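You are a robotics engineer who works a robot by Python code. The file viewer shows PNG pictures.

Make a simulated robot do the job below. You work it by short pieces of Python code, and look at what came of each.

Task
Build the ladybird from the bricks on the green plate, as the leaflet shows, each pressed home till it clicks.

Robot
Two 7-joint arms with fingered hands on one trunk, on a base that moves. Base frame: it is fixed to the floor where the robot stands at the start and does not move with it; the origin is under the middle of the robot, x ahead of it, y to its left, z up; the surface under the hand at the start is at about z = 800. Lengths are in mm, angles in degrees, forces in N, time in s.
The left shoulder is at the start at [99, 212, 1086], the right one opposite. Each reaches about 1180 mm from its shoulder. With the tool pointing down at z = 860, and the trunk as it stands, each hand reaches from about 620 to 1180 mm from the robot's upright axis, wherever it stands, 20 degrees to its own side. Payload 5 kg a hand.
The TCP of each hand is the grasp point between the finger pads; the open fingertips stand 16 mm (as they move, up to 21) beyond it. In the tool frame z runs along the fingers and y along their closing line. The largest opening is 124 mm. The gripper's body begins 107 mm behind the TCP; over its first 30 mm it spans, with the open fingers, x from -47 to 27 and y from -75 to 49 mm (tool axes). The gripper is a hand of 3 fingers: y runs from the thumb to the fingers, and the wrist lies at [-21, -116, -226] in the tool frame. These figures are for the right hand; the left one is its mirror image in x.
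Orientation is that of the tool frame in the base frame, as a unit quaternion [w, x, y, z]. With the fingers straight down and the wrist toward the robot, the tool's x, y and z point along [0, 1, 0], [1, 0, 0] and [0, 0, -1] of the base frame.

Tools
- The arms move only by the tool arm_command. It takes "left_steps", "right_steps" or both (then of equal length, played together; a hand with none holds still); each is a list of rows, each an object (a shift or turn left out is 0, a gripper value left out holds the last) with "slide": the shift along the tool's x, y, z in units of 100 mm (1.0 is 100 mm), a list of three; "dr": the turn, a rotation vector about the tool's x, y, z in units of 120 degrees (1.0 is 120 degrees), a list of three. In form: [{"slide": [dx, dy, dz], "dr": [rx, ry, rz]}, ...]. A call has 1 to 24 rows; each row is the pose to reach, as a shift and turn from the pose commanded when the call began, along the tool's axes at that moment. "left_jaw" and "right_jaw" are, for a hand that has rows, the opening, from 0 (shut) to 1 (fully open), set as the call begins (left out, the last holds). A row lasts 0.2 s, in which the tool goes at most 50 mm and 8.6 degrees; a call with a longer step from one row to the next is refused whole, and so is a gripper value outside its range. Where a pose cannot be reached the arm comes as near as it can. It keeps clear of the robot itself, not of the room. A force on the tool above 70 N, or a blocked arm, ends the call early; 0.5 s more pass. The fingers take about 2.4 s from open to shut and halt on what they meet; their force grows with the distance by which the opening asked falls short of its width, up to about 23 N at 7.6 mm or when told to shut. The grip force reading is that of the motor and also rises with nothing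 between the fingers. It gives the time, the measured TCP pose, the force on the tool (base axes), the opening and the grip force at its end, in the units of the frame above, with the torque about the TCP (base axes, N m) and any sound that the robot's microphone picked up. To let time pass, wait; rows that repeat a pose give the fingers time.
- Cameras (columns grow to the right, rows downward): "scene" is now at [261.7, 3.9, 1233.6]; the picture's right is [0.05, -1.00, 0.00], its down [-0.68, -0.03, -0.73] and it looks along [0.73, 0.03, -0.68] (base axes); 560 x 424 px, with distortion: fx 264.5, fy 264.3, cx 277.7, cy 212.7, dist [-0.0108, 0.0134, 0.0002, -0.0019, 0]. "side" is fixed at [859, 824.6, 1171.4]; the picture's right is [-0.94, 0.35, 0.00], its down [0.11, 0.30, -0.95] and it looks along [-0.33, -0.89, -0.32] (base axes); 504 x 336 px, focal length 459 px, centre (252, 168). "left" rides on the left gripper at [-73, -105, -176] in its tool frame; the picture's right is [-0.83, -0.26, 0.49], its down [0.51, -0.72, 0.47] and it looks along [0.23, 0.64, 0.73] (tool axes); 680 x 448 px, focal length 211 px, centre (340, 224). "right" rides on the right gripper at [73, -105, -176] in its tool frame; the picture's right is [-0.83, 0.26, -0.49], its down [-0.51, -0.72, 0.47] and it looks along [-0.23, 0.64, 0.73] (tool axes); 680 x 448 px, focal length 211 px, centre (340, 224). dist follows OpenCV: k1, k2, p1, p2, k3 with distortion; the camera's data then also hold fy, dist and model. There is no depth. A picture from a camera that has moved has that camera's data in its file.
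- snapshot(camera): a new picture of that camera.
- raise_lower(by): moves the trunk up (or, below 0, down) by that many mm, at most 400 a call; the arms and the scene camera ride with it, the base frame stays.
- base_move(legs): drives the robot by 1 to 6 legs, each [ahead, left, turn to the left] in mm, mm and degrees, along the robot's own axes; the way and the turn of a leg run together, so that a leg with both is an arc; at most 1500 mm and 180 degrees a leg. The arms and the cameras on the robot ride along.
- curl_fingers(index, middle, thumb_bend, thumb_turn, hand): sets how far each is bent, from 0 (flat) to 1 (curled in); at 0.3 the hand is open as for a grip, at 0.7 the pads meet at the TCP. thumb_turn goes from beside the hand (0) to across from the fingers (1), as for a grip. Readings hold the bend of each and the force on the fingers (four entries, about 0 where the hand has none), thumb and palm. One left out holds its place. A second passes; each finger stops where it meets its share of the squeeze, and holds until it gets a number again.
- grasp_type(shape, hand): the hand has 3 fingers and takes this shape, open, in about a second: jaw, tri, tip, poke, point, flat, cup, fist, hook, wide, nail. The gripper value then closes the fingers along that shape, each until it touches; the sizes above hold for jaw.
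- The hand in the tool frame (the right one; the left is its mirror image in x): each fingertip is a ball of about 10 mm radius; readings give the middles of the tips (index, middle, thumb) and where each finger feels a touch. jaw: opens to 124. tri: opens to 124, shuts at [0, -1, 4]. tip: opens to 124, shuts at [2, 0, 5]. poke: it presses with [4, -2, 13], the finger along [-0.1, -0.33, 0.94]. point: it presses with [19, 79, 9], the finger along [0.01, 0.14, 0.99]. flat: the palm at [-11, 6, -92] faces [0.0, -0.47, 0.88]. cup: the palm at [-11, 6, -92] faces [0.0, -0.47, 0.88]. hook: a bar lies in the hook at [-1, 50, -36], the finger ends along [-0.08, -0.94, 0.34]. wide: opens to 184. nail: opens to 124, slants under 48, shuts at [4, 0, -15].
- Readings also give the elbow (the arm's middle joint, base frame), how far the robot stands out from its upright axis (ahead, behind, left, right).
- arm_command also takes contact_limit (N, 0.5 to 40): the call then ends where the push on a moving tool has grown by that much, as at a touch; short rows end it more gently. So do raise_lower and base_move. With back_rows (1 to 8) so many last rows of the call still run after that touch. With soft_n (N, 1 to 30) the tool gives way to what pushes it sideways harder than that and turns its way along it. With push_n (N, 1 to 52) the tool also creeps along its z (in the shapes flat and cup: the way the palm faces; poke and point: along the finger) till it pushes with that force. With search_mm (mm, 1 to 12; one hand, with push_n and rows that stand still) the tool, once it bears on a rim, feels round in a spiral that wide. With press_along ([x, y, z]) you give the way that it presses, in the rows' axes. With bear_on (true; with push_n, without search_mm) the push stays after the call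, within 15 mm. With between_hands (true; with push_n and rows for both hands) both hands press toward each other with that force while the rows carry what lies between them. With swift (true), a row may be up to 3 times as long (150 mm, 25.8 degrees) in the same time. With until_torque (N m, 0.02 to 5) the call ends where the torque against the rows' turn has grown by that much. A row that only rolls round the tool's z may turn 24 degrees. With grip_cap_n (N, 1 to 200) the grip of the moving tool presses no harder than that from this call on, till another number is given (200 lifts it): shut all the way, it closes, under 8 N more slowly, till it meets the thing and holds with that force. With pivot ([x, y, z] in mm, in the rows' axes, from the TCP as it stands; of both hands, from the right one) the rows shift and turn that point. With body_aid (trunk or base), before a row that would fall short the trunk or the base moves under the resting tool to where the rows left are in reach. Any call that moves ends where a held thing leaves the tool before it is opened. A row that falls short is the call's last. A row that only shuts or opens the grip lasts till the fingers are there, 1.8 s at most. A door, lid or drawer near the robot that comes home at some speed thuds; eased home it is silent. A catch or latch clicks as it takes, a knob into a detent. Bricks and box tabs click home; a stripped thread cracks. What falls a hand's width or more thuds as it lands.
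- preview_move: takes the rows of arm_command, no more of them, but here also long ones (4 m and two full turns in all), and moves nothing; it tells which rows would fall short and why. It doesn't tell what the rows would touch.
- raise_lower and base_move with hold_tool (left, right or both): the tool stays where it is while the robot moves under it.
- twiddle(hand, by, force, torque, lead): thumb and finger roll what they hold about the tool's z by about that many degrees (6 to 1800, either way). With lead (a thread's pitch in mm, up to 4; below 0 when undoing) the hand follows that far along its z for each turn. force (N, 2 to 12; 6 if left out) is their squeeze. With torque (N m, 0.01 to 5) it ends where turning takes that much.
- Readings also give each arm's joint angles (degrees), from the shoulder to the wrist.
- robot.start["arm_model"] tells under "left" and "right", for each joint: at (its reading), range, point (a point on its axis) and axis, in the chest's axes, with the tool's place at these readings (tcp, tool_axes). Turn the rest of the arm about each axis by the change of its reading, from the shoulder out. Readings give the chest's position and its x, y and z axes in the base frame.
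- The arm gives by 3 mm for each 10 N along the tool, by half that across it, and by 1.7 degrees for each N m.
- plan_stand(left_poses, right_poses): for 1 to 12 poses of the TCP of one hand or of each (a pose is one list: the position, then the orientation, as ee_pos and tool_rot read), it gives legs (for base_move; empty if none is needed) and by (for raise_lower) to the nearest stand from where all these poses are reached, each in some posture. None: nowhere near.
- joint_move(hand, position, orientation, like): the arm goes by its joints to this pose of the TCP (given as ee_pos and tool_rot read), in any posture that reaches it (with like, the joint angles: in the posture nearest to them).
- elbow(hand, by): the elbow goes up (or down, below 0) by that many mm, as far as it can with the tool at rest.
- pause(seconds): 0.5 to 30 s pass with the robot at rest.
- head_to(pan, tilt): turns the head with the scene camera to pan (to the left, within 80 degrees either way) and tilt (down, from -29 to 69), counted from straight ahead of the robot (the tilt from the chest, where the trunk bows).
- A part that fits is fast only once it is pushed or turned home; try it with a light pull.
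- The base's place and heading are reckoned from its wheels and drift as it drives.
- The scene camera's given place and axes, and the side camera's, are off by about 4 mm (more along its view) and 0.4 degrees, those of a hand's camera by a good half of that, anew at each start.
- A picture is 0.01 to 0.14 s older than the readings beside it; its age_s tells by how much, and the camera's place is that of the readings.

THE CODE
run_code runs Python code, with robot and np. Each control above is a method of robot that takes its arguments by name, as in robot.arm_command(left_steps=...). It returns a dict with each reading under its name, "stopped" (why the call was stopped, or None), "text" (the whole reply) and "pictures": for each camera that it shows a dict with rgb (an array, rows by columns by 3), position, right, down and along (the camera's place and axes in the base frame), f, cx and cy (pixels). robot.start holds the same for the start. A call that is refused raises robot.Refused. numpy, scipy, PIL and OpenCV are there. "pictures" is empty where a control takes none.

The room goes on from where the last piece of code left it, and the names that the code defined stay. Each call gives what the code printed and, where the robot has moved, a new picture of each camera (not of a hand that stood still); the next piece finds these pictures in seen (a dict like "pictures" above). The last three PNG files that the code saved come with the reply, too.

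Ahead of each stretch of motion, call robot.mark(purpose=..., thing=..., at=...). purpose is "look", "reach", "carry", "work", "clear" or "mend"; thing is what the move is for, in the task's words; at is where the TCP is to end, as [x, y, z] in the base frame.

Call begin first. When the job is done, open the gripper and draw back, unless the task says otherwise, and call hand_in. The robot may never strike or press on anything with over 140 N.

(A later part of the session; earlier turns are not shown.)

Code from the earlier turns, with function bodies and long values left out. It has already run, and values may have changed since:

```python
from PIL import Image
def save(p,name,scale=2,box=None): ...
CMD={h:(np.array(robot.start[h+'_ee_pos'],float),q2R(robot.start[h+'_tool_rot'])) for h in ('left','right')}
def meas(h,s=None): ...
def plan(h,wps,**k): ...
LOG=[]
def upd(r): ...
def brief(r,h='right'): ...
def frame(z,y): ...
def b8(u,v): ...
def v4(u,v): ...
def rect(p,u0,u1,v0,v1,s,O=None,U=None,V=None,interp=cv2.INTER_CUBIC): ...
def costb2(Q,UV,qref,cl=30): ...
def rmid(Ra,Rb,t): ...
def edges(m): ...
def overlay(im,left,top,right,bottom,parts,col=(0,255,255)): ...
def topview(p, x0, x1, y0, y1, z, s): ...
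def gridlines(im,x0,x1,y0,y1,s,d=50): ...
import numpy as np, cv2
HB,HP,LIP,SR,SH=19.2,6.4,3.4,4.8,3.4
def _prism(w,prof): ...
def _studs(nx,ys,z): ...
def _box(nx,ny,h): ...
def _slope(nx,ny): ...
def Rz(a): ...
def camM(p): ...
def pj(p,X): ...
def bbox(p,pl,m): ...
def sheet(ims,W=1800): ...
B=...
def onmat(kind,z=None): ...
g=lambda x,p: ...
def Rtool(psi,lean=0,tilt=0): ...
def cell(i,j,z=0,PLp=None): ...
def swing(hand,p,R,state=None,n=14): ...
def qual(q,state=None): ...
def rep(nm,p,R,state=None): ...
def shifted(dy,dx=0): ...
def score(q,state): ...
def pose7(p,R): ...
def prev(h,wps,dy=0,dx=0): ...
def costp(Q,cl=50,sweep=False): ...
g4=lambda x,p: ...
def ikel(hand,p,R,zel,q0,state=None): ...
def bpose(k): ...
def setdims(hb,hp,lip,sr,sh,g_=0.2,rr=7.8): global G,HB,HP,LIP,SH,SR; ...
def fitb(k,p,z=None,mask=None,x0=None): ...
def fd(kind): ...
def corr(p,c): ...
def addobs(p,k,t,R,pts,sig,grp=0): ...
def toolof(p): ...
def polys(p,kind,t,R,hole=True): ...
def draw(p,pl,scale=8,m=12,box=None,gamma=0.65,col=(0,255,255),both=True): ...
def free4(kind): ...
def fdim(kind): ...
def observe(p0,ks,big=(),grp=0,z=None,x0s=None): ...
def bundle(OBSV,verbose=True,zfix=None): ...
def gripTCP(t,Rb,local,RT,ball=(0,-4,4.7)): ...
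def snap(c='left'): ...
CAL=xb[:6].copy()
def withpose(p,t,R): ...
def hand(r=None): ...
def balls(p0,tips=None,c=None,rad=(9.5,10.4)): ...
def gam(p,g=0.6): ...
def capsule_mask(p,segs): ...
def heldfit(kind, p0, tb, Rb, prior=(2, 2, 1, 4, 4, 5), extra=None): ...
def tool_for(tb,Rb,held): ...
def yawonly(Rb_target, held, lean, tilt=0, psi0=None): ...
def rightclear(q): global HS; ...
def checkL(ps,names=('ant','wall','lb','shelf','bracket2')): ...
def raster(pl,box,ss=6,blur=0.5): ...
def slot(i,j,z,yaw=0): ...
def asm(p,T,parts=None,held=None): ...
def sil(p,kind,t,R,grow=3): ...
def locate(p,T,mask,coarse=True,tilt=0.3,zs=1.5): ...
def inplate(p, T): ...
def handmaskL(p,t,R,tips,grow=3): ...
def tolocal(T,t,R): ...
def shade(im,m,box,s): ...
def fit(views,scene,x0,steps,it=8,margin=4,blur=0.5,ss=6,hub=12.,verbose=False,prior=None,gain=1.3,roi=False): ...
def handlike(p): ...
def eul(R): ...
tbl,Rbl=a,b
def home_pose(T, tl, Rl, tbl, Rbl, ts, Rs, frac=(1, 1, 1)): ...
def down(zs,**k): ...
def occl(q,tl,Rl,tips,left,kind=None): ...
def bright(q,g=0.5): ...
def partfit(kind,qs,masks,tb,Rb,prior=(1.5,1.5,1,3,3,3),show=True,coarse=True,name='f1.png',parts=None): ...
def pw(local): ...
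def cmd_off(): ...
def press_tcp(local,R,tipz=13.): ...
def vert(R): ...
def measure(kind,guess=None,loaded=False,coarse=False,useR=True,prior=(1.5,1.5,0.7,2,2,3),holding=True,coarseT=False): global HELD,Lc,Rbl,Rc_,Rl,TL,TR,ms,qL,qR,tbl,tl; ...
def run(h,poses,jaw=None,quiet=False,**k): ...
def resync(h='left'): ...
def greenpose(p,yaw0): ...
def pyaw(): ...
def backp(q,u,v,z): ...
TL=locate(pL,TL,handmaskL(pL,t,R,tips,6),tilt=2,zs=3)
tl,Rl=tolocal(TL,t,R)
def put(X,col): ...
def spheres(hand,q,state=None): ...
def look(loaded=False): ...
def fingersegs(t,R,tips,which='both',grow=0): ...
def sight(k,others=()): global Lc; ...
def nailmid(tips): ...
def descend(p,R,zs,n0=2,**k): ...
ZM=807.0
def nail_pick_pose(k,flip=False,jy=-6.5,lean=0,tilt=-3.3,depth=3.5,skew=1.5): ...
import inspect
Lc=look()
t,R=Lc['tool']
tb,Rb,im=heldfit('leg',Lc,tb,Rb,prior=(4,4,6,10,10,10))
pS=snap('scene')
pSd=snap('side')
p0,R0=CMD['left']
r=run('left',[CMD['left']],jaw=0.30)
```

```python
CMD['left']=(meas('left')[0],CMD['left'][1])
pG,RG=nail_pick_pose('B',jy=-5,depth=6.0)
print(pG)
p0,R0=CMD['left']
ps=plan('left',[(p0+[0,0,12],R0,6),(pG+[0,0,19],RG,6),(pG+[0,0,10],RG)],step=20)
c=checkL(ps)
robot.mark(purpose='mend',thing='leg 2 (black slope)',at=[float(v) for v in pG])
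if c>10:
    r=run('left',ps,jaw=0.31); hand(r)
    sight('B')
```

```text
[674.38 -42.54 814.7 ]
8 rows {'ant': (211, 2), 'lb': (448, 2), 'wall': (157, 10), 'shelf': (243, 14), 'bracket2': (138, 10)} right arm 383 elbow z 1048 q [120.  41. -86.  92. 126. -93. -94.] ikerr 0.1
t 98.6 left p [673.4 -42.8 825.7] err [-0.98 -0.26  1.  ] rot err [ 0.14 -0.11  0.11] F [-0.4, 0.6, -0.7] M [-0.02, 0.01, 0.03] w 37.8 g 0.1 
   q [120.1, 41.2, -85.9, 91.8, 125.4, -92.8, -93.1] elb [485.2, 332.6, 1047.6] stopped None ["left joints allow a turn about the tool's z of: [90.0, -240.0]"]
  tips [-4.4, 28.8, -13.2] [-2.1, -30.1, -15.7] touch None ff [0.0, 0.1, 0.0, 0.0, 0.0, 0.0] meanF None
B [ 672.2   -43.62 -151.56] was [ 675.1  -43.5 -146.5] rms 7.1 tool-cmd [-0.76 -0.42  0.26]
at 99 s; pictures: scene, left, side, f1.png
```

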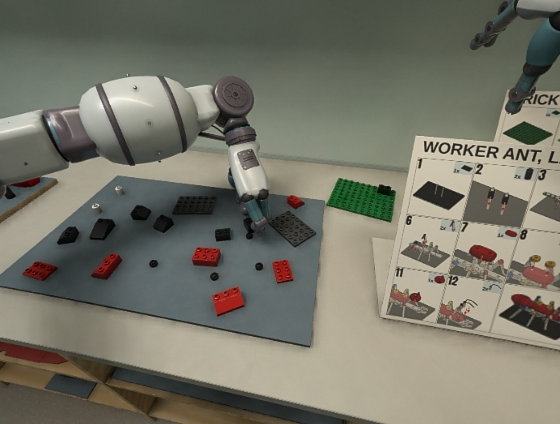

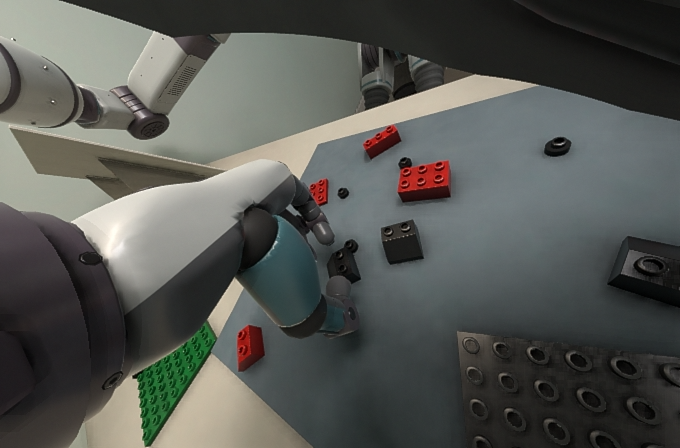

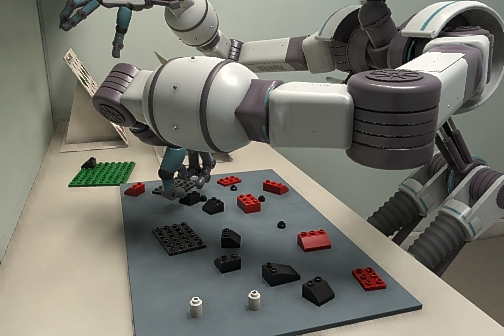

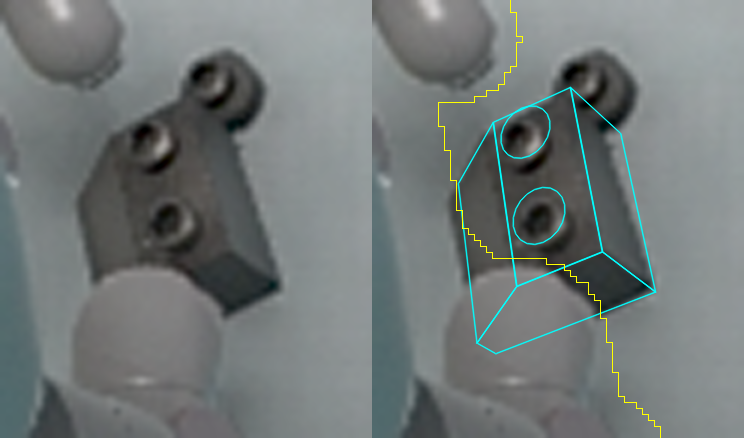

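```python
def sight(k,others=(),maskout=(),x0=None,grow=1):
    global Lc
    Lc=look(); t,R=Lc['tool']; p=corr(Lc,CAL); m=handmaskL(p,t,R,Lc['tips'],grow); pb=bright(p,0.7)
    for o in maskout: m=m*sil(p,B[o][0],*bpose(o),2)
    x,e=fitb(k,pb,mask=m,x0=x0); print(k,x,'was',np.round(B[k][1:],1),'rms',round(e,1),'tool-cmd',t-CMD['left'][0]); B[k][1:1+len(x)]=[float(v) for v in x]
    for o in others:
        if o.startswith('grey'): print(o,fit([(p,m)],free4('grey'),np.r_[B[o][1:3],ZM,B[o][3]],[.4,.4,.4,.3],it=12,ss=4,blur=0.8)[0],np.round(B[o][1:],1))
        else: print(o,fitb(o,pb,mask=m)[0],np.round(B[o][1:],1))
    pl=onmat(B[k][0])(x,p); box=bbox(p,pl,14); s=int(max(3,min(9,480//max(box[2]-box[0],box[3]-box[1])))); Image.fromarray(shade(draw(p,pl,s,box=box,gamma=0.55),m,box,s)).save('f1.png')
sight('B',others=('C','brick'),maskout=('spot1',),x0=[675.1,-43.5,-146.5],grow=0)
print(Lc['tool'][0], meas('left')[0], toolof(snap('left'))[0])
```

```text
B [ 673.99  -44.05 -145.6 ] was [ 672.2  -43.6 -151.6] rms 5.1 tool-cmd [-0.76 -0.42  0.26]
C [640.43  15.4  -73.44] [640.8  15.1 -73.7]
brick [570.    28.21 -87.41] [570.8  27.8 -87.4]
[673.62 -42.96 824.97] [673.4 -42.8 825.7] [673.3  -43.68 823.77]
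at 99 s; pictures: f1.png
```

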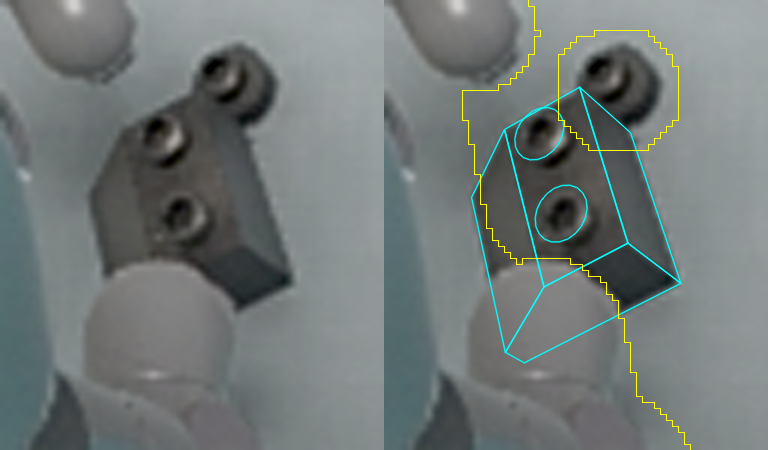

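```python
B['B'][1:]=[674.6,-43.8,-146.0]
pG,RG=nail_pick_pose('B',jy=-5,depth=6.0)
r=descend(pG,RG,[5,1,0])
r=run('left',[(pG,RG)],jaw=0.0,grip_cap_n=3); hand(r)
Lc=look(); tb,Rb,im=heldfit('leg',Lc,*bpose('B')); Image.fromarray(im).save('a.png'); print(tb,eul(Rb))
```

```text
t 99.5 left p [673.7 -43.6 815.5] err [-0.13 -0.73  0.8 ] rot err [ 0.1  -0.2   0.09] F [0.1, -0.5, -0.1] M [0.04, 0.01, 0.01] w 37.8 g 0.0 
   q [119.2, 41.2, -85.9, 91.8, 124.8, -92.1, -93.1] elb [482.3, 329.8, 1039.7] stopped None ["left joints allow a turn about the tool's z of: [90.0, -240.0]"]
  tips [-4.4, 28.8, -13.2] [-2.1, -30.1, -15.7] touch None ff [0.0, 0.0, 0.0, 0.1, 0.0, 0.0] meanF None
  above target [-0.13 -0.73  0.8 ]
t 100.7 left p [672.9 -43.7 816.4] err [-0.93 -0.83  1.7 ] rot err [ 0.1  -0.2   0.09] F [1.5, 0.7, 6.0] M [-0.01, -0.04, 0.0] w 22.8 g 3.2 
   q [119.3, 41.2, -85.9, 91.8, 124.8, -92.1, -93.0] elb [483.1, 331.4, 1042.8] stopped None ["left joints allow a turn about the tool's z of: [90.0, -240.0]"]
  tips [-5.2, 20.1, -13.8] [-3.0, -24.1, -16.9] touch [[0.7, 14.2, -7.0], None, [1.8, -16.8, -6.2]] ff [0.9, 0.0, 0.0, 0.0, 0.8, 0.0] meanF [-0.02, -0.04, 1.96]
held fit [-1.29 -1.04  0.94  0.39 -1.41  0.14] +- [0.2  0.14 0.34 0.38 0.59 0.39] rms 4.9
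[674.85 -42.51 807.96] [  -1.65   -1.04 -145.87]
at 101 s; pictures: scene, left, side, a.png
```

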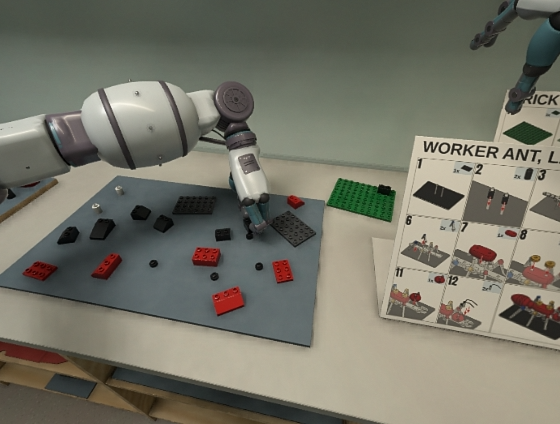

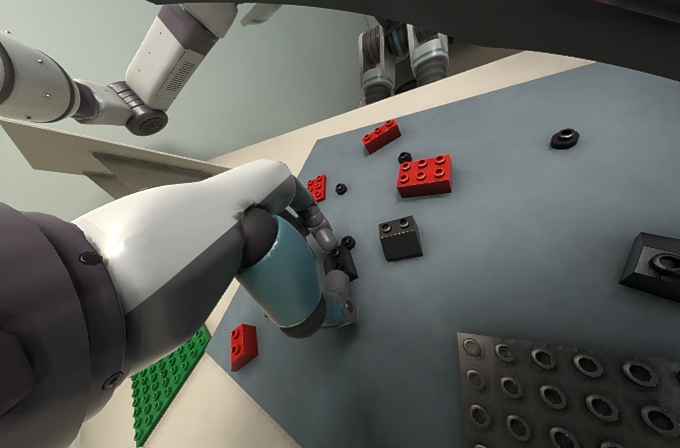

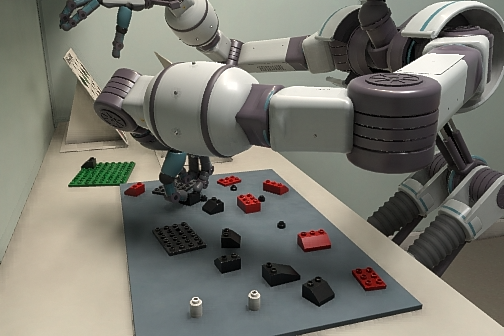

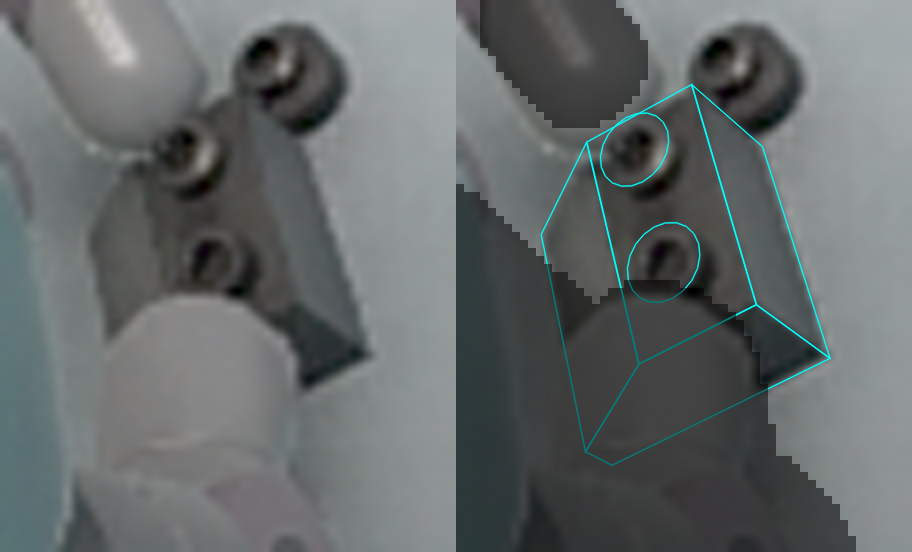

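```python
robot.mark(purpose='carry',thing='leg 2 (black slope)',at=[float(v) for v in pw(slot(5,7,0)[0]+[0,0,12])])
r=run('left',[(pG+[0,0,z],RG) for z in (5,13,22,32)]); hand(r)
Lc=look(); t,R=Lc['tool']; tb,Rb=bpose('B'); tb,Rb,im=heldfit('leg',Lc,tb+[0,0.5,31],Rb); Image.fromarray(im).save('a.png'); print(tb,eul(Rb)); HELD=(R.T@(tb-t),R.T@Rb); print(HELD[0])
```

```text
t 101.9 left p [674.1 -43.8 828.8] err [0. 0. 0.] rot err [0. 0. 0.] F [-0.1, 0.4, -0.1] M [-0.02, 0.03, -0.03] w 9.6 g 0.1 
   q [119.8, 41.3, -85.4, 92.0, 125.4, -92.8, -92.5] elb [481.1, 333.0, 1047.2] stopped stopped in row 4 (left hand): the held thing left the tool; the commanded pose is now the measured one ["left joints allow a turn about the tool's z of: [90.0, -240.0]", 'stopped in row 4 (left hand): the held thing left the tool; the commanded pose is now the measured one']
  tips [-6.0, 12.2, -14.2] [-3.5, -17.9, -17.0] touch None ff [0.0, 0.0, 0.0, 0.0, 0.0, 0.1] meanF None
held fit [  1.19   2.84   1.49  -5.1  -18.9    7.06] +- [0.43 0.26 0.51 1.08 1.2  0.97] rms 6.8
[670.96 -48.3  840.42] [ -25.17   -1.51 -137.13]
[  2.29   5.79 -11.58]
at 102 s; pictures: scene, left, side, a.png
```

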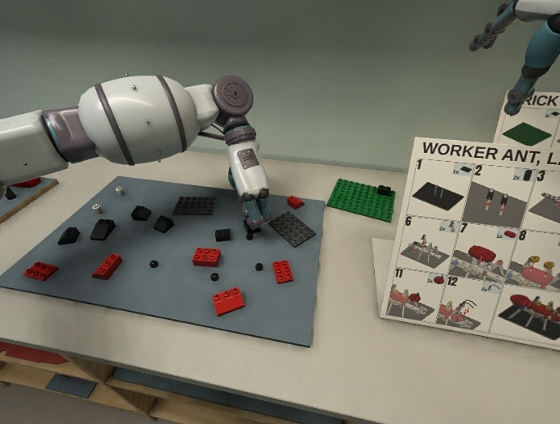

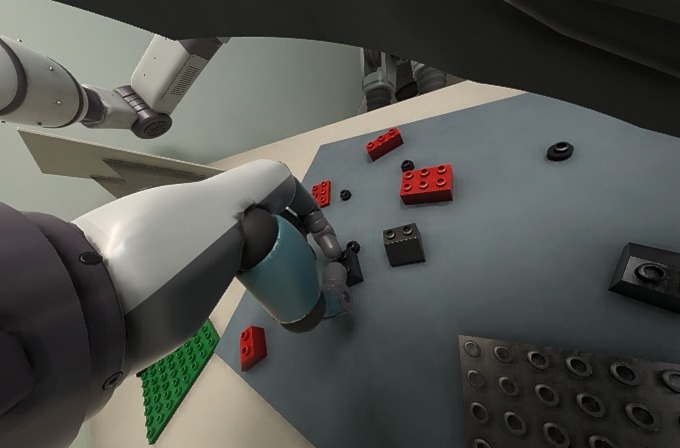

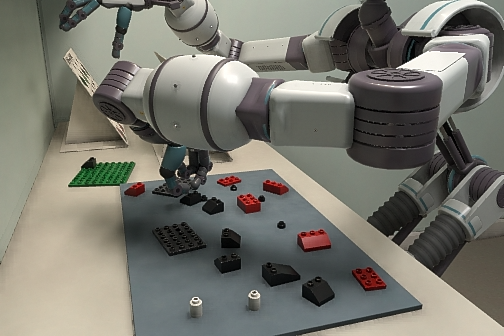

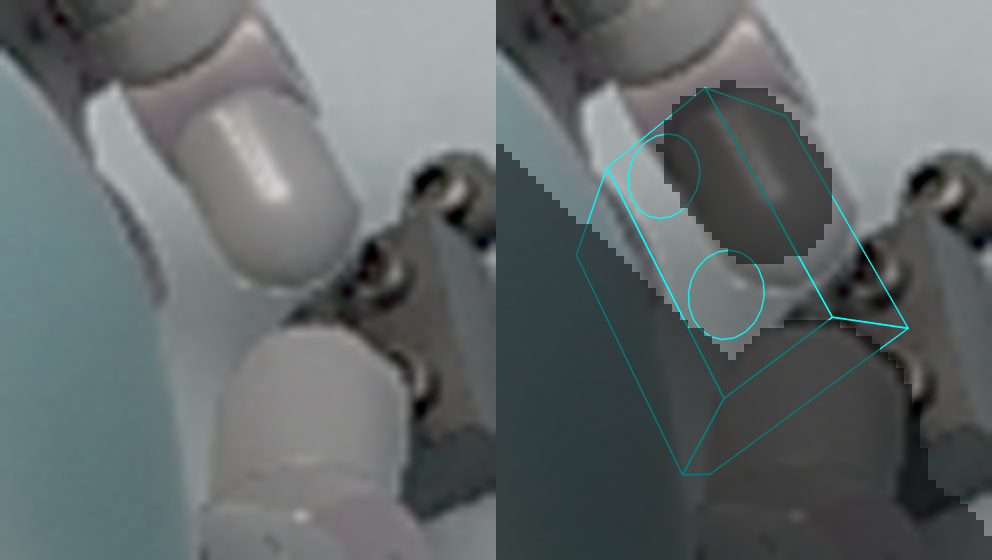

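```python
p0=meas('left')[0]; CMD['left']=(p0,RG)
robot.mark(purpose='mend',thing='leg 2 (black slope)',at=[float(p0[0]),float(p0[1]),856.0])
r=run('left',[(np.r_[pG[:2],z],RG) for z in (842,856)],jaw=0.3)
r=upd(robot.grasp_type(shape='tip',hand='left')); hand(r); print(r['left_grip_width'],r['left_fingertips'])
sight('B',maskout=('spot1',),grow=0)
```

```text
t 103.0 left p [672.6 -43.7 857.3] err [-1.23 -0.83  1.3 ] rot err [ 0.1  -0.21 -0.01] F [-0.6, -0.5, 0.7] M [0.0, -0.01, 0.01] w 35.9 g 0.1 
   q [121.9, 41.4, -85.1, 92.2, 127.1, -94.0, -91.3] elb [484.2, 334.6, 1063.0] stopped None ["left joints allow a turn about the tool's z of: [90.0, -240.0]"]
  tips [0.5, 70.2, 3.0] [-0.8, -71.2, 1.7] touch None ff [0.0, 0.1, 0.0, 0.0, 0.0, 0.0] meanF None
120.8 [[0.5, 70.2, 3.0], [12.9, -4.4, -56.7], [-0.8, -71.2, 1.7]]
B [ 672.44  -42.96 -149.21] was [ 674.6  -43.8 -146. ] rms 5.5 tool-cmd [-0.77 -0.56  0.53]
at 104 s; pictures: scene, left, side, f1.png
```

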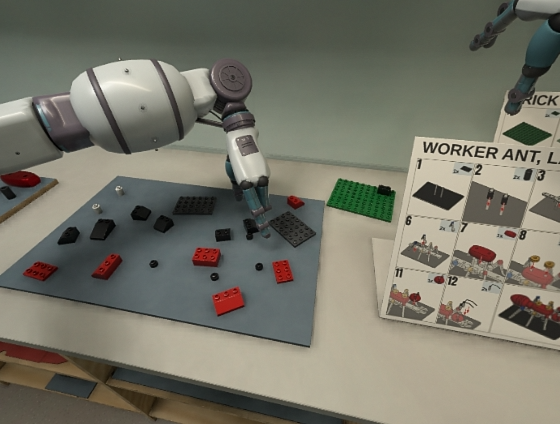

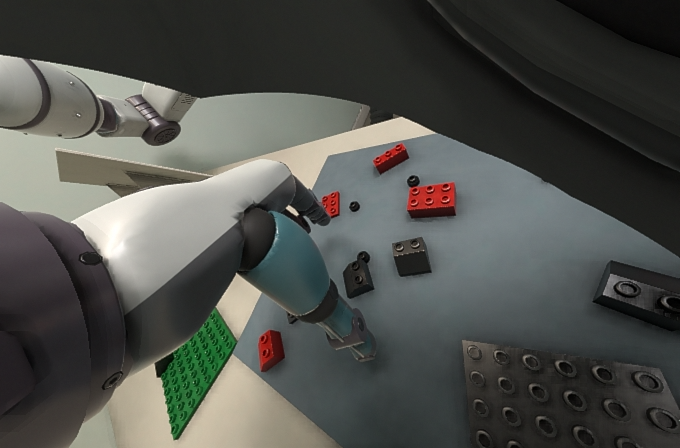

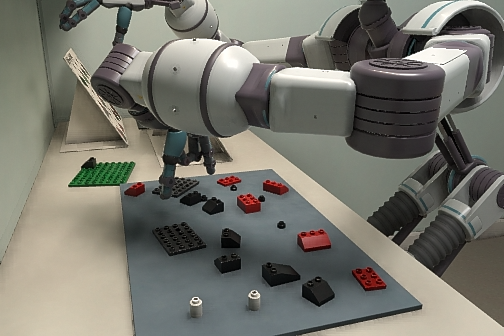

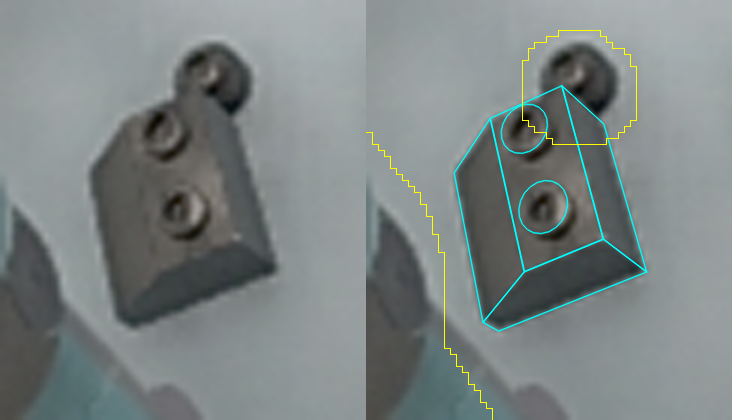

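```python
B['B'][1:]=[672.8,-43.0,-149.0]
RG=Rtool(-149.0,0,0); tb,Rb=bpose('B')
pG=gripTCP(tb,Rb,(0,-2.5,HB-3.7),RG,ball=(-1.5,-2.5,5.5)); print(pG)
robot.mark(purpose='mend',thing='leg 2 (black slope)',at=[float(v) for v in pG])
ps=plan('left',[(pG+[0,0,17],RG)],n=6)
r=run('left',ps,jaw=0.39); hand(r)
sight('B',maskout=('spot1',),others=('spot1',),grow=0)
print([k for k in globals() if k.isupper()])
```

```text
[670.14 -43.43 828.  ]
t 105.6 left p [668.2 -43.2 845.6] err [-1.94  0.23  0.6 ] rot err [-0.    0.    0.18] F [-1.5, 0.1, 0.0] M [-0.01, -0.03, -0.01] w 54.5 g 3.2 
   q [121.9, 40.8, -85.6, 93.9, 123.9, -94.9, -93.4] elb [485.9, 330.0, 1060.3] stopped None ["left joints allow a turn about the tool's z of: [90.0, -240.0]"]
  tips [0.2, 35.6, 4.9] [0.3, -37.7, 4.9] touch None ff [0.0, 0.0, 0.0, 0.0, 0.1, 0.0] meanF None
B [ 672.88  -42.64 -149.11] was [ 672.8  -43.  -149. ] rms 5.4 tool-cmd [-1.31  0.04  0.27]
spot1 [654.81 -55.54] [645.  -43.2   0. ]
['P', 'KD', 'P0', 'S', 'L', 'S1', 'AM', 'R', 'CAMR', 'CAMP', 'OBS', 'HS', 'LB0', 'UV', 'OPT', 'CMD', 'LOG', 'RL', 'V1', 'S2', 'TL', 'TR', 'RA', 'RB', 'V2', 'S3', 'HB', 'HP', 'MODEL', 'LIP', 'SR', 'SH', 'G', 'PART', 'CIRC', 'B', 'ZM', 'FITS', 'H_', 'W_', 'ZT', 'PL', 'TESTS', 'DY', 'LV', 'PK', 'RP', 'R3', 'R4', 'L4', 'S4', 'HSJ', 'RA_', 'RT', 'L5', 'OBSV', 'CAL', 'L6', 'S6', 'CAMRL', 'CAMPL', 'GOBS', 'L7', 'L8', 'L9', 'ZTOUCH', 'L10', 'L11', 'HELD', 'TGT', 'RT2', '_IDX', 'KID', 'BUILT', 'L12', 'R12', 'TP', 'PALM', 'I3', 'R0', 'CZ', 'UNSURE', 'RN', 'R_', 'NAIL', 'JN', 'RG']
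at 106 s; pictures: scene, left, side, f1.png
```

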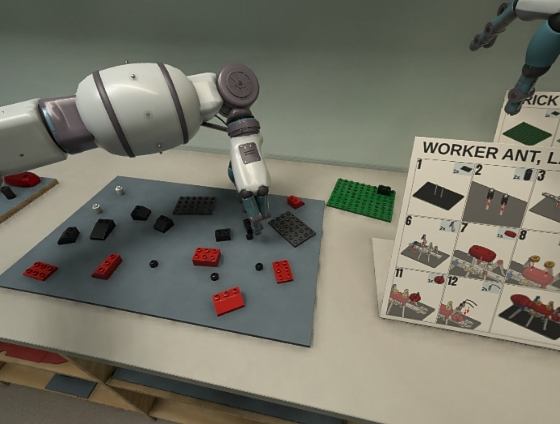

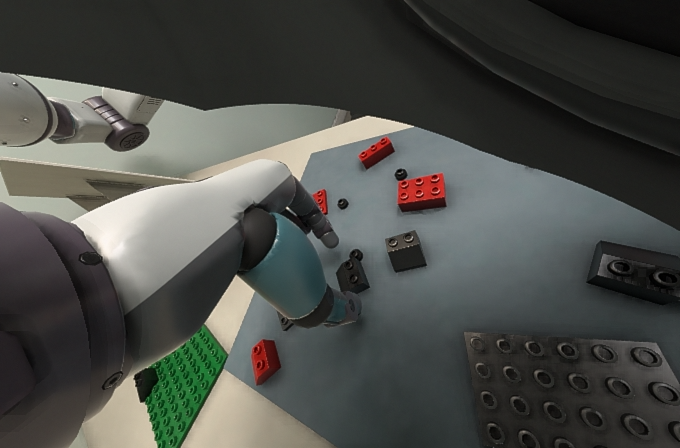

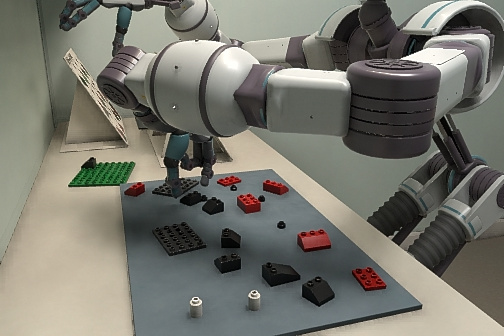

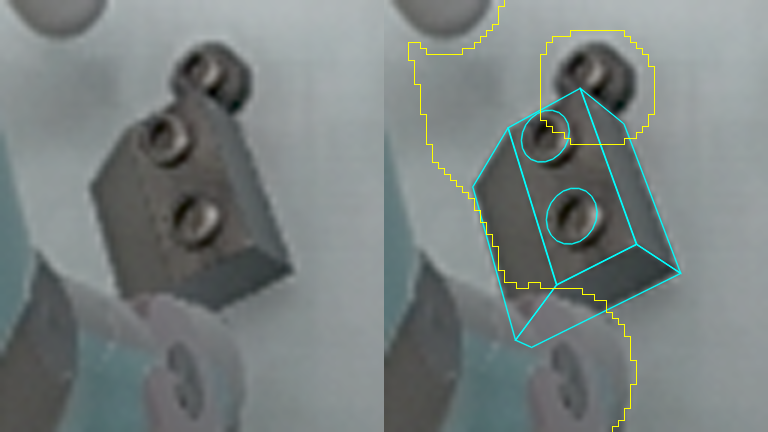

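```python
print(type(LOG),len(LOG), type(LOG[0]))
for e in LOG:
    d=e if isinstance(e,dict) else e[-1]
    if d.get('left_shape')=='tip': print(d['t'],d['left_ee_pos'],'w',d['left_grip_width'],'g',d['left_grasp_force'],d['left_fingertips'][0],d['left_fingertips'][2],d.get('left_touch'),d['left_contact_force'],d.get('heard'))
```

```text
<class 'list'> 61 <class 'dict'>
10.9 [817.7, 272.9, 1065.1] w 116.5 g 0.0 [0.1, 71.1, 3.4] [-0.2, -71.9, 1.2] None [0.1, -0.7, 0.1] None
13.5 [817.9, 104.1, 1066.6] w 116.5 g 0.0 [0.1, 71.1, 3.4] [-0.2, -71.9, 1.2] None [-0.3, -0.6, 0.3] None
15.1 [817.9, 104.5, 1066.5] w 116.5 g 0.1 [0.1, 71.1, 3.4] [-0.2, -71.9, 1.2] None [-0.2, 1.7, 0.7] None
18.3 [775.2, -34.4, 908.7] w 116.5 g 0.0 [0.1, 71.1, 3.4] [-0.2, -71.9, 1.2] None [-0.2, 0.4, -0.3] None
21.8 [772.8, -48.9, 850.0] w 56.1 g 0.1 [-0.6, 32.8, 4.6] [0.5, -43.2, 4.8] None [0.3, 0.2, 0.0] None
24.4 [772.0, -50.7, 824.4] w 54.5 g 0.0 [0.1, 37.1, 5.1] [0.0, -38.4, 2.9] None [-0.5, 0.6, 14.3] None
25.4 [773.9, -47.2, 829.2] w 54.0 g 0.1 [0.1, 37.1, 5.1] [0.0, -38.4, 2.9] None [-0.3, 0.2, 0.4] None
27.1 [773.6, -47.6, 832.7] w 13.8 g 8.2 [-1.8, 19.3, 6.7] [0.3, -22.8, 4.3] [[-1.2, 15.1, 7.2], None, [-0.2, -16.8, 6.1]] [-2.1, 0.1, 7.6] None
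27.6 [774.2, -47.1, 834.3] w 11.9 g 22.8 [-3.1, 11.6, 3.8] [2.6, -15.8, 2.0] None [-1.2, -0.8, 9.5] None
29.5 [772.9, -46.5, 858.6] w 50.7 g 0.0 [0.1, 36.1, 4.9] [-0.1, -37.3, 3.3] None [-1.2, -0.2, 0.0] None
34.3 [773.1, -46.6, 858.2] w 117.1 g 0.1 [-1.2, 69.5, 3.6] [-1.2, -70.6, 1.5] None [0.3, 0.6, 0.0] None
36.6 [766.9, -33.2, 827.5] w 49.4 g 0.0 [-0.7, 34.0, 5.4] [-0.1, -35.9, 4.5] None [0.4, -0.8, 0.4] None
38.1 [765.1, -32.0, 829.3] w 12.0 g 5.9 [-2.2, 17.0, 6.7] [0.4, -24.9, 5.2] None [-1.3, 0.0, 3.0] None
38.6 [765.8, -32.5, 827.2] w 12.8 g 6.2 [-2.8, 15.1, 6.4] [0.4, -24.9, 5.2] [[-3.0, 12.5, 6.4], None, [-0.3, -19.7, 5.1]] [-0.2, 0.1, 1.6] None
40.2 [765.1, -32.5, 871.1] w 13.3 g 6.5 [-2.4, 16.3, 6.3] [1.2, -25.1, 3.6] [[-2.1, 11.9, 5.8], None, [0.3, -19.1, 5.0]] [-0.8, -0.3, 0.5] None
43.3 [844.0, -409.7, 842.6] w 13.3 g 6.1 [-2.4, 16.3, 6.3] [1.2, -25.1, 3.6] [[-1.9, 12.0, 6.4], None, [0.2, -19.2, 4.0]] [-0.7, 0.1, -1.0] None
45.1 [842.5, -409.6, 829.0] w 13.3 g 6.0 [-2.4, 16.3, 6.3] [1.2, -25.1, 3.6] [[-2.4, 11.9, 6.4], None, [-0.5, -20.1, 5.1]] [0.2, 0.1, 2.0] None
46.6 [842.7, -409.5, 828.8] w 13.1 g 5.8 [-2.4, 16.3, 6.3] [1.2, -25.1, 3.6] [[-2.2, 12.0, 6.4], None, [-1.3, -23.4, 9.2]] [-0.7, 0.4, 11.9] None
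47.3 [843.9, -408.7, 830.6] w 13.1 g 6.0 [-2.4, 16.3, 6.3] [1.2, -25.1, 3.6] [[-2.8, 12.0, 6.3], None, [-1.0, -20.5, 7.2]] [0.4, 0.7, 1.5] None
49.0 [843.7, -409.4, 829.4] w 41.3 g 0.1 [-0.6, 29.6, 5.3] [-0.5, -31.1, 3.0] None [0.6, -0.3, -0.1] None
50.3 [844.7, -406.8, 855.6] w 41.4 g 0.1 [-0.5, 29.0, 5.8] [-0.5, -31.1, 3.0] None [-0.5, -0.1, 0.0] None
53.2 [845.2, -405.9, 851.6] w 0.2 g 7.7 [-3.8, 4.9, 4.5] [-0.2, -9.0, 2.8] None [0.4, 0.0, -0.1] None
55.7 [843.8, -406.1, 847.9] w 0.2 g 8.3 [-3.9, 4.0, 5.1] [-0.1, -10.5, 4.5] [[-6.4, 5.3, 11.0], None, None] [-2.1, -0.1, 8.4] None
57.8 [843.8, -406.5, 847.7] w 0.2 g 8.0 [-3.9, 4.0, 5.1] [1.4, -12.1, 3.7] [[-6.5, 6.2, 13.4], None, None] [-0.9, -0.4, 17.2] None
59.8 [842.8, -406.1, 846.3] w 0.2 g 7.6 [-4.2, 3.3, 3.9] [0.7, -11.1, 4.3] [[-6.0, 5.0, 12.7], None, None] [1.1, -1.5, 31.8] None
60.3 [842.8, -406.1, 846.3] w 0.2 g 7.4 [-4.2, 3.3, 3.9] [0.7, -11.1, 4.3] [[-7.0, 5.5, 12.8], None, None] [0.6, -1.3, 32.0] None
61.8 [860.9, -406.6, 844.0] w 0.2 g 8.5 [-3.0, 5.0, 5.6] [1.2, -10.6, 4.6] None [0.8, 0.7, -0.5] None
64.2 [859.5, -406.5, 824.0] w 0.2 g 8.0 [-3.7, 4.3, 5.3] [1.2, -10.6, 4.6] [[-7.2, 2.5, 7.0], None, None] [6.0, -2.6, 23.8] click
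65.7 [859.2, -397.8, 869.2] w 0.2 g 8.0 [-4.0, 5.5, 4.8] [1.2, -10.6, 4.6] None [-0.4, -0.3, 0.1] None
103.9 [672.6, -43.8, 857.0] w 120.8 g 0.0 [0.5, 70.2, 3.0] [-0.8, -71.2, 1.7] None [0.4, 0.1, 0.4] None
105.6 [668.2, -43.2, 845.6] w 54.5 g 3.2 [0.2, 35.6, 4.9] [0.3, -37.7, 4.9] None [-1.5, 0.1, 0.0] None
at 106 s; pictures: none, as the robot has not moved
```

```python
BALL=np.array([-0.9,-2.8,5.3])
def tip_pick_pose(k,flip=False,jy=-2.8,lean=0,tilt=-2,depth=4.2,skew=2.5):
    t,Rb=bpose(k); R=Rtool(B[k][3]+(180 if flip else 0)+skew,lean,tilt)
    return t+Rb@np.array([0,jy,HB-depth])-R@BALL,R
pG,RG=tip_pick_pose('B'); pG=pG+[0.8,0,0]; print(pG)
r=descend(pG,RG,[10,4,0.5,0])
r=run('left',[(pG,RG)],jaw=0.0,grip_cap_n=3.5); hand(r)
```

```text
[670.56 -42.43 827.39]
t 106.9 left p [668.7 -42.1 829. ] err [-1.86  0.33  1.61] rot err [ 0.07 -0.2   0.15] F [0.6, 0.2, 0.4] M [0.06, 0.0, 0.0] w 46.3 g 0.0 
   q [119.9, 41.3, -85.4, 93.1, 124.1, -93.6, -93.2] elb [480.7, 333.0, 1047.8] stopped None ["left joints allow a turn about the tool's z of: [90.0, -240.0]"]
  tips [0.1, 34.0, 5.0] [0.1, -34.4, 4.3] touch None ff [0.0, 0.0, 0.0, 0.0, 0.0, 0.1] meanF None
  above target [-1.86  0.33  1.61]
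t 108.2 left p [669.1 -42.4 828.2] err [-1.46  0.03  0.81] rot err [ 0.07 -0.2   0.15] F [0.5, -1.3, 4.7] M [-0.08, 0.04, 0.03] w 19.0 g 3.8 
   q [120.0, 41.3, -85.3, 93.1, 124.1, -93.6, -93.2] elb [480.7, 333.0, 1047.8] stopped None ["left joints allow a turn about the tool's z of: [90.0, -240.0]"]
  tips [-2.1, 19.2, 6.5] [0.0, -23.0, 4.7] touch None ff [0.0, 0.1, 0.1, 0.0, 0.0, 0.1] meanF [-0.03, -0.35, 0.98]
at 108 s; pictures: scene, left, side
```

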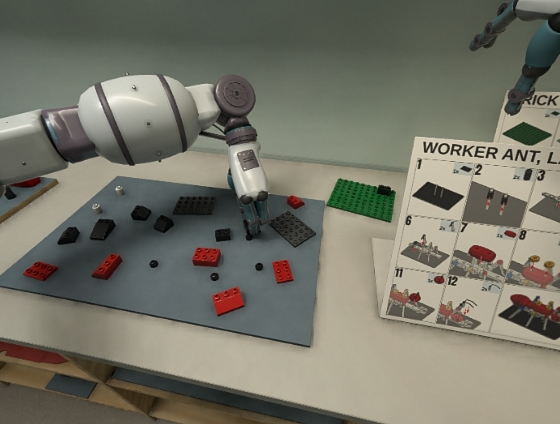

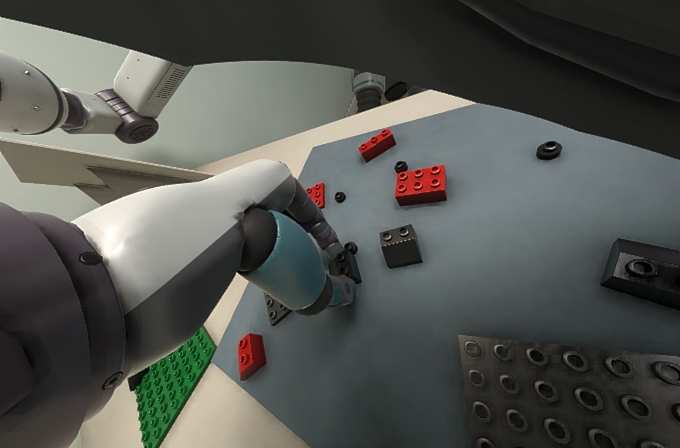

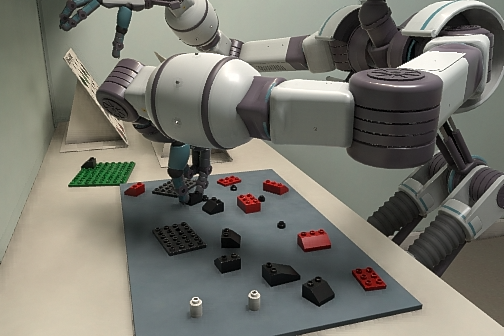

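```python
robot.mark(purpose='carry',thing='leg 2 (black slope)',at=[float(v) for v in pw(slot(5,7,0)[0]+[0,0,30])])
r=run('left',[(pG+[0,0,z],RG) for z in (5,13,22,32)]); hand(r)
Lc=look(); t,R=Lc['tool']; tb,Rb=bpose('B'); tb,Rb,im=heldfit('leg',Lc,tb+[0,0.,31.5],Rb); Image.fromarray(im).save('a.png'); print(tb,eul(Rb)); HELD=(R.T@(tb-t),R.T@Rb); print(HELD[0])
```

```text
t 109.4 left p [669.3 -42.5 859.4] err [-1.26 -0.07  0.01] rot err [ 0.07 -0.2  -0.  ] F [-0.4, 0.2, -0.9] M [0.02, -0.03, 0.02] w 17.7 g 3.3 
   q [121.8, 41.3, -84.5, 93.1, 125.7, -95.1, -91.9] elb [483.2, 332.1, 1063.0] stopped None ["left joints allow a turn about the tool's z of: [90.0, -240.0]"]
  tips [-2.1, 19.2, 6.5] [-0.4, -21.9, 4.0] touch [[-2.4, 15.2, 6.7], None, [-0.1, -17.8, 4.0]] ff [4.2, 0.1, 0.0, 0.0, 4.2, 0.0] meanF None
held fit [ 1.51 -0.26  0.68  0.15  1.4   0.17] +- [0.24 0.13 0.31 0.26 0.41 0.24] rms 5.0
[671.8  -43.04 839.16] [   1.87    0.32 -148.94]
[ 1.71 -2.27 20.19]
at 109 s; pictures: scene, left, side, a.png
```

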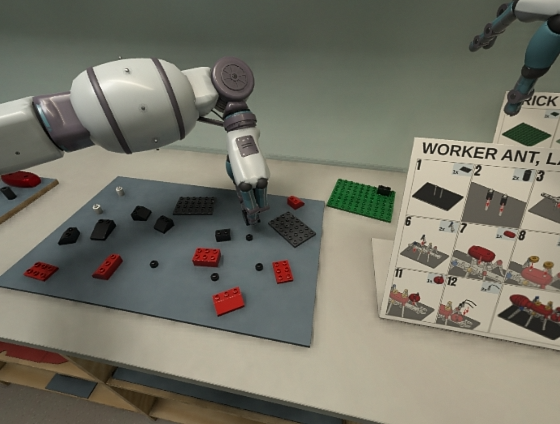

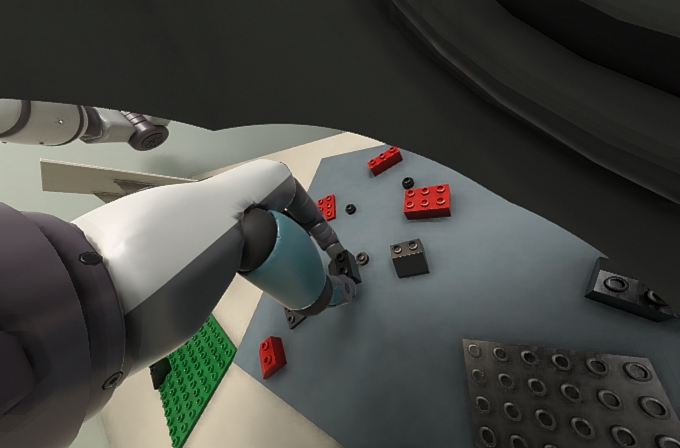

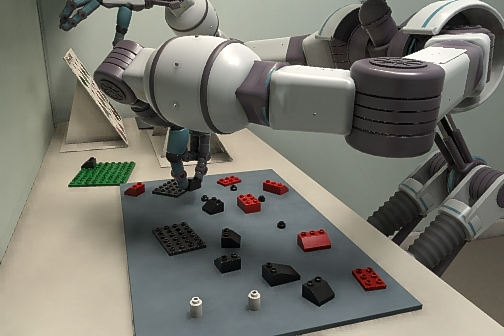

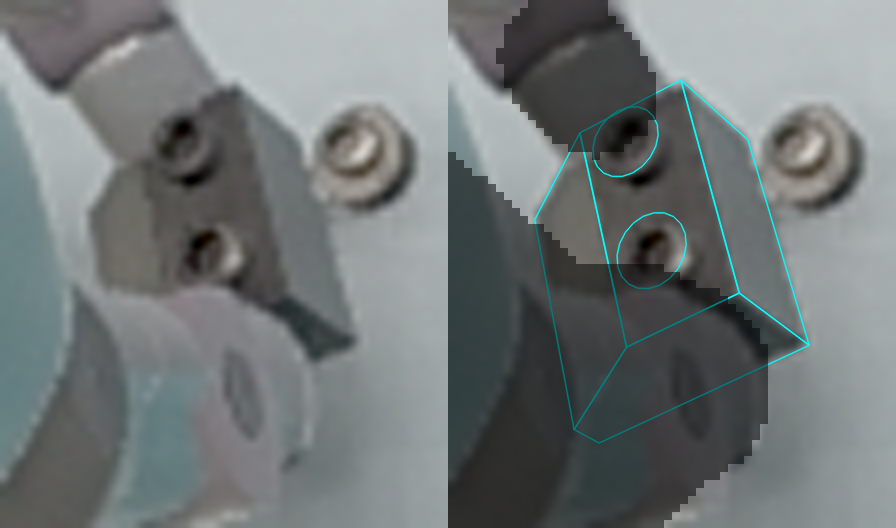

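```python
ts,Rs=slot(5,7,0)
def target_tool(ts,Rs,lean,tilt,psi0,T=None):
    T=TL if T is None else T
    Rw=Rz(pyaw())@Rs; RT,psi=yawonly(Rw,HELD,lean,tilt,psi0)
    return pw(ts)-RT@HELD[0],RT
pT,RT=target_tool(ts,Rs,0,-2,-102); print(pT,eul(RT@HELD[1]),pyaw())
p0,R0=CMD['left']
ps=plan('left',[(np.r_[p0[:2]+0.12*(pT-p0)[:2],880],rmid(R0,RT,0.12),30),(np.r_[pT[:2]+[-6,25],872],RT,25),(pT+[0,0,19],RT)])
c=checkL(ps)
robot.mark(purpose='carry',thing='leg 2 (black slope)',at=[float(v) for v in pT+[0,0,9]])
if c>10:
    r=run('left',ps); hand(r)
    if not r['stopped']: measure('leg',coarseT=True)
```

```text
[ 871.48 -319.43  825.53] [   1.19    0.79 -105.11] -105.11386587742
10 rows {'ant': (64, 5), 'lb': (164, 5), 'wall': (18, 10), 'shelf': (207, 14), 'bracket2': (98, 10)} right arm 162 elbow z 1066 q [123.   9. -87.  53. 121. -71. -64.] ikerr 0.3
t 112.0 left p [ 871.4 -319.   846.7] err [-0.08  0.43  2.17] rot err [ 0.24 -0.25 -0.16] F [-0.6, -0.6, 0.7] M [0.0, -0.04, 0.01] w 17.5 g 3.5 
   q [123.3, 8.5, -86.8, 52.5, 120.3, -71.2, -64.2] elb [577.3, 79.3, 1069.1] stopped None ["left joints allow a turn about the tool's z of: [30.0, -210.0]"]
  tips [-2.1, 19.2, 6.5] [-0.4, -21.9, 4.0] touch [[-1.1, 15.1, 6.6], None, [-0.6, -16.3, 4.9]] ff [4.3, 0.0, 0.1, 0.1, 4.3, 0.1] meanF None
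   plate [ 826.62 -307.26  799.56] yaw -105.40 tilt [-0.13  0.3 ] rms 6.6
   plate [ 828.47 -310.12  800.66] yaw -105.69 tilt [-0.25  0.21] rms 5.7
part offset [-1.7   0.32 19.12] rot [ 1.55  1.   -0.51] +- [0.13 0.1  0.17 0.33 0.4  0.33] rms 6.3 | tcp [-0.32 -1.59 39.77]
at 112 s; pictures: scene, left, side, f1.png
```

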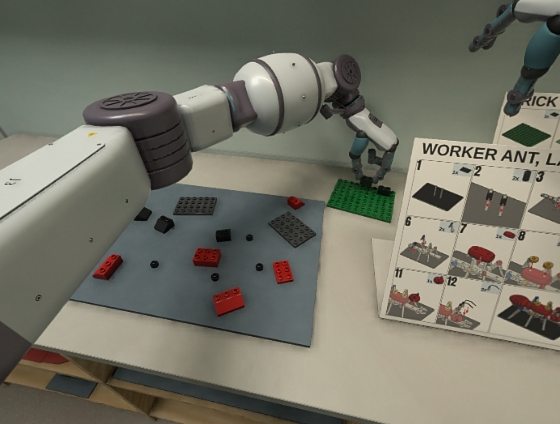

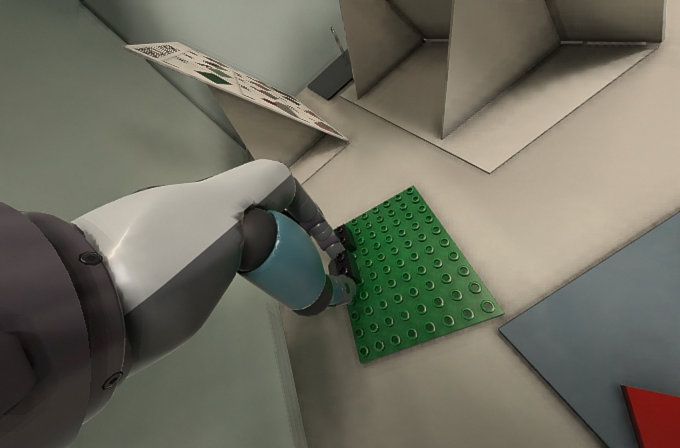

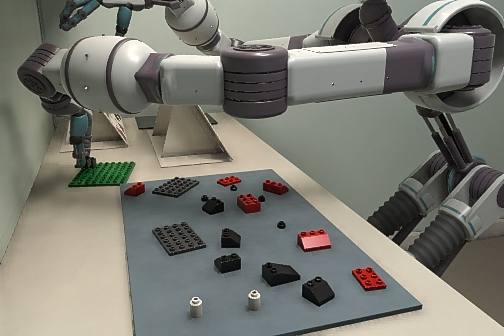

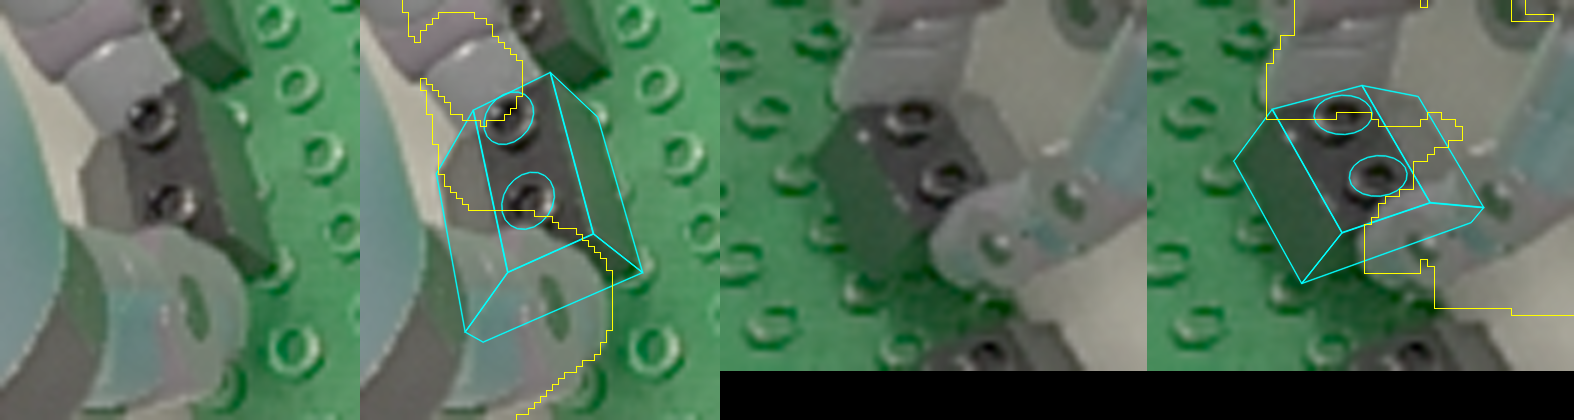

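```python
BIAS=np.array([0.35,0.35,-0.25])
pHm,RHm=home_pose(TL,tl,Rl,tbl-BIAS,Rbl,ts+[-0.6,0,0],Rs,frac=(0.3,0.7,1))
print(pHm)
r=down([15,11,9.5])
measure('leg')
```

```text
[ 871.35 -320.65  825.2 ]
t 112.9 left p [ 870.  -318.8  835.9] err [-1.35  1.85  1.2 ] rot err [ 0.4  -0.25  0.01] F [-0.1, -0.4, -0.6] M [0.01, 0.01, 0.03] w 17.5 g 3.4 
   q [122.3, 8.4, -86.5, 52.3, 120.1, -70.7, -64.1] elb [576.3, 77.0, 1059.8] stopped None ["left joints allow a turn about the tool's z of: [30.0, -210.0]"]
  tips [-2.1, 19.2, 6.5] [-0.4, -21.9, 4.0] touch [[-2.2, 15.1, 5.5], None, [0.0, -16.7, 3.6]] ff [4.3, 0.0, 0.1, 0.1, 4.3, 0.0] meanF None
  above home [-1.35  1.85 10.7 ]
   plate [ 826.34 -305.83  800.2 ] yaw -105.29 tilt [0.05 0.16] rms 6.5
   plate [ 828.38 -310.12  800.76] yaw -105.70 tilt [-0.13  0.25] rms 6.0
part offset [0.28 0.06 8.1 ] rot [ 1.4   0.68 -0.23] +- [0.15 0.1  0.17 0.34 0.47 0.36] rms 6.4 | tcp [ 1.56 -1.73 28.72]
at 113 s; pictures: scene, left, side, f1.png
```

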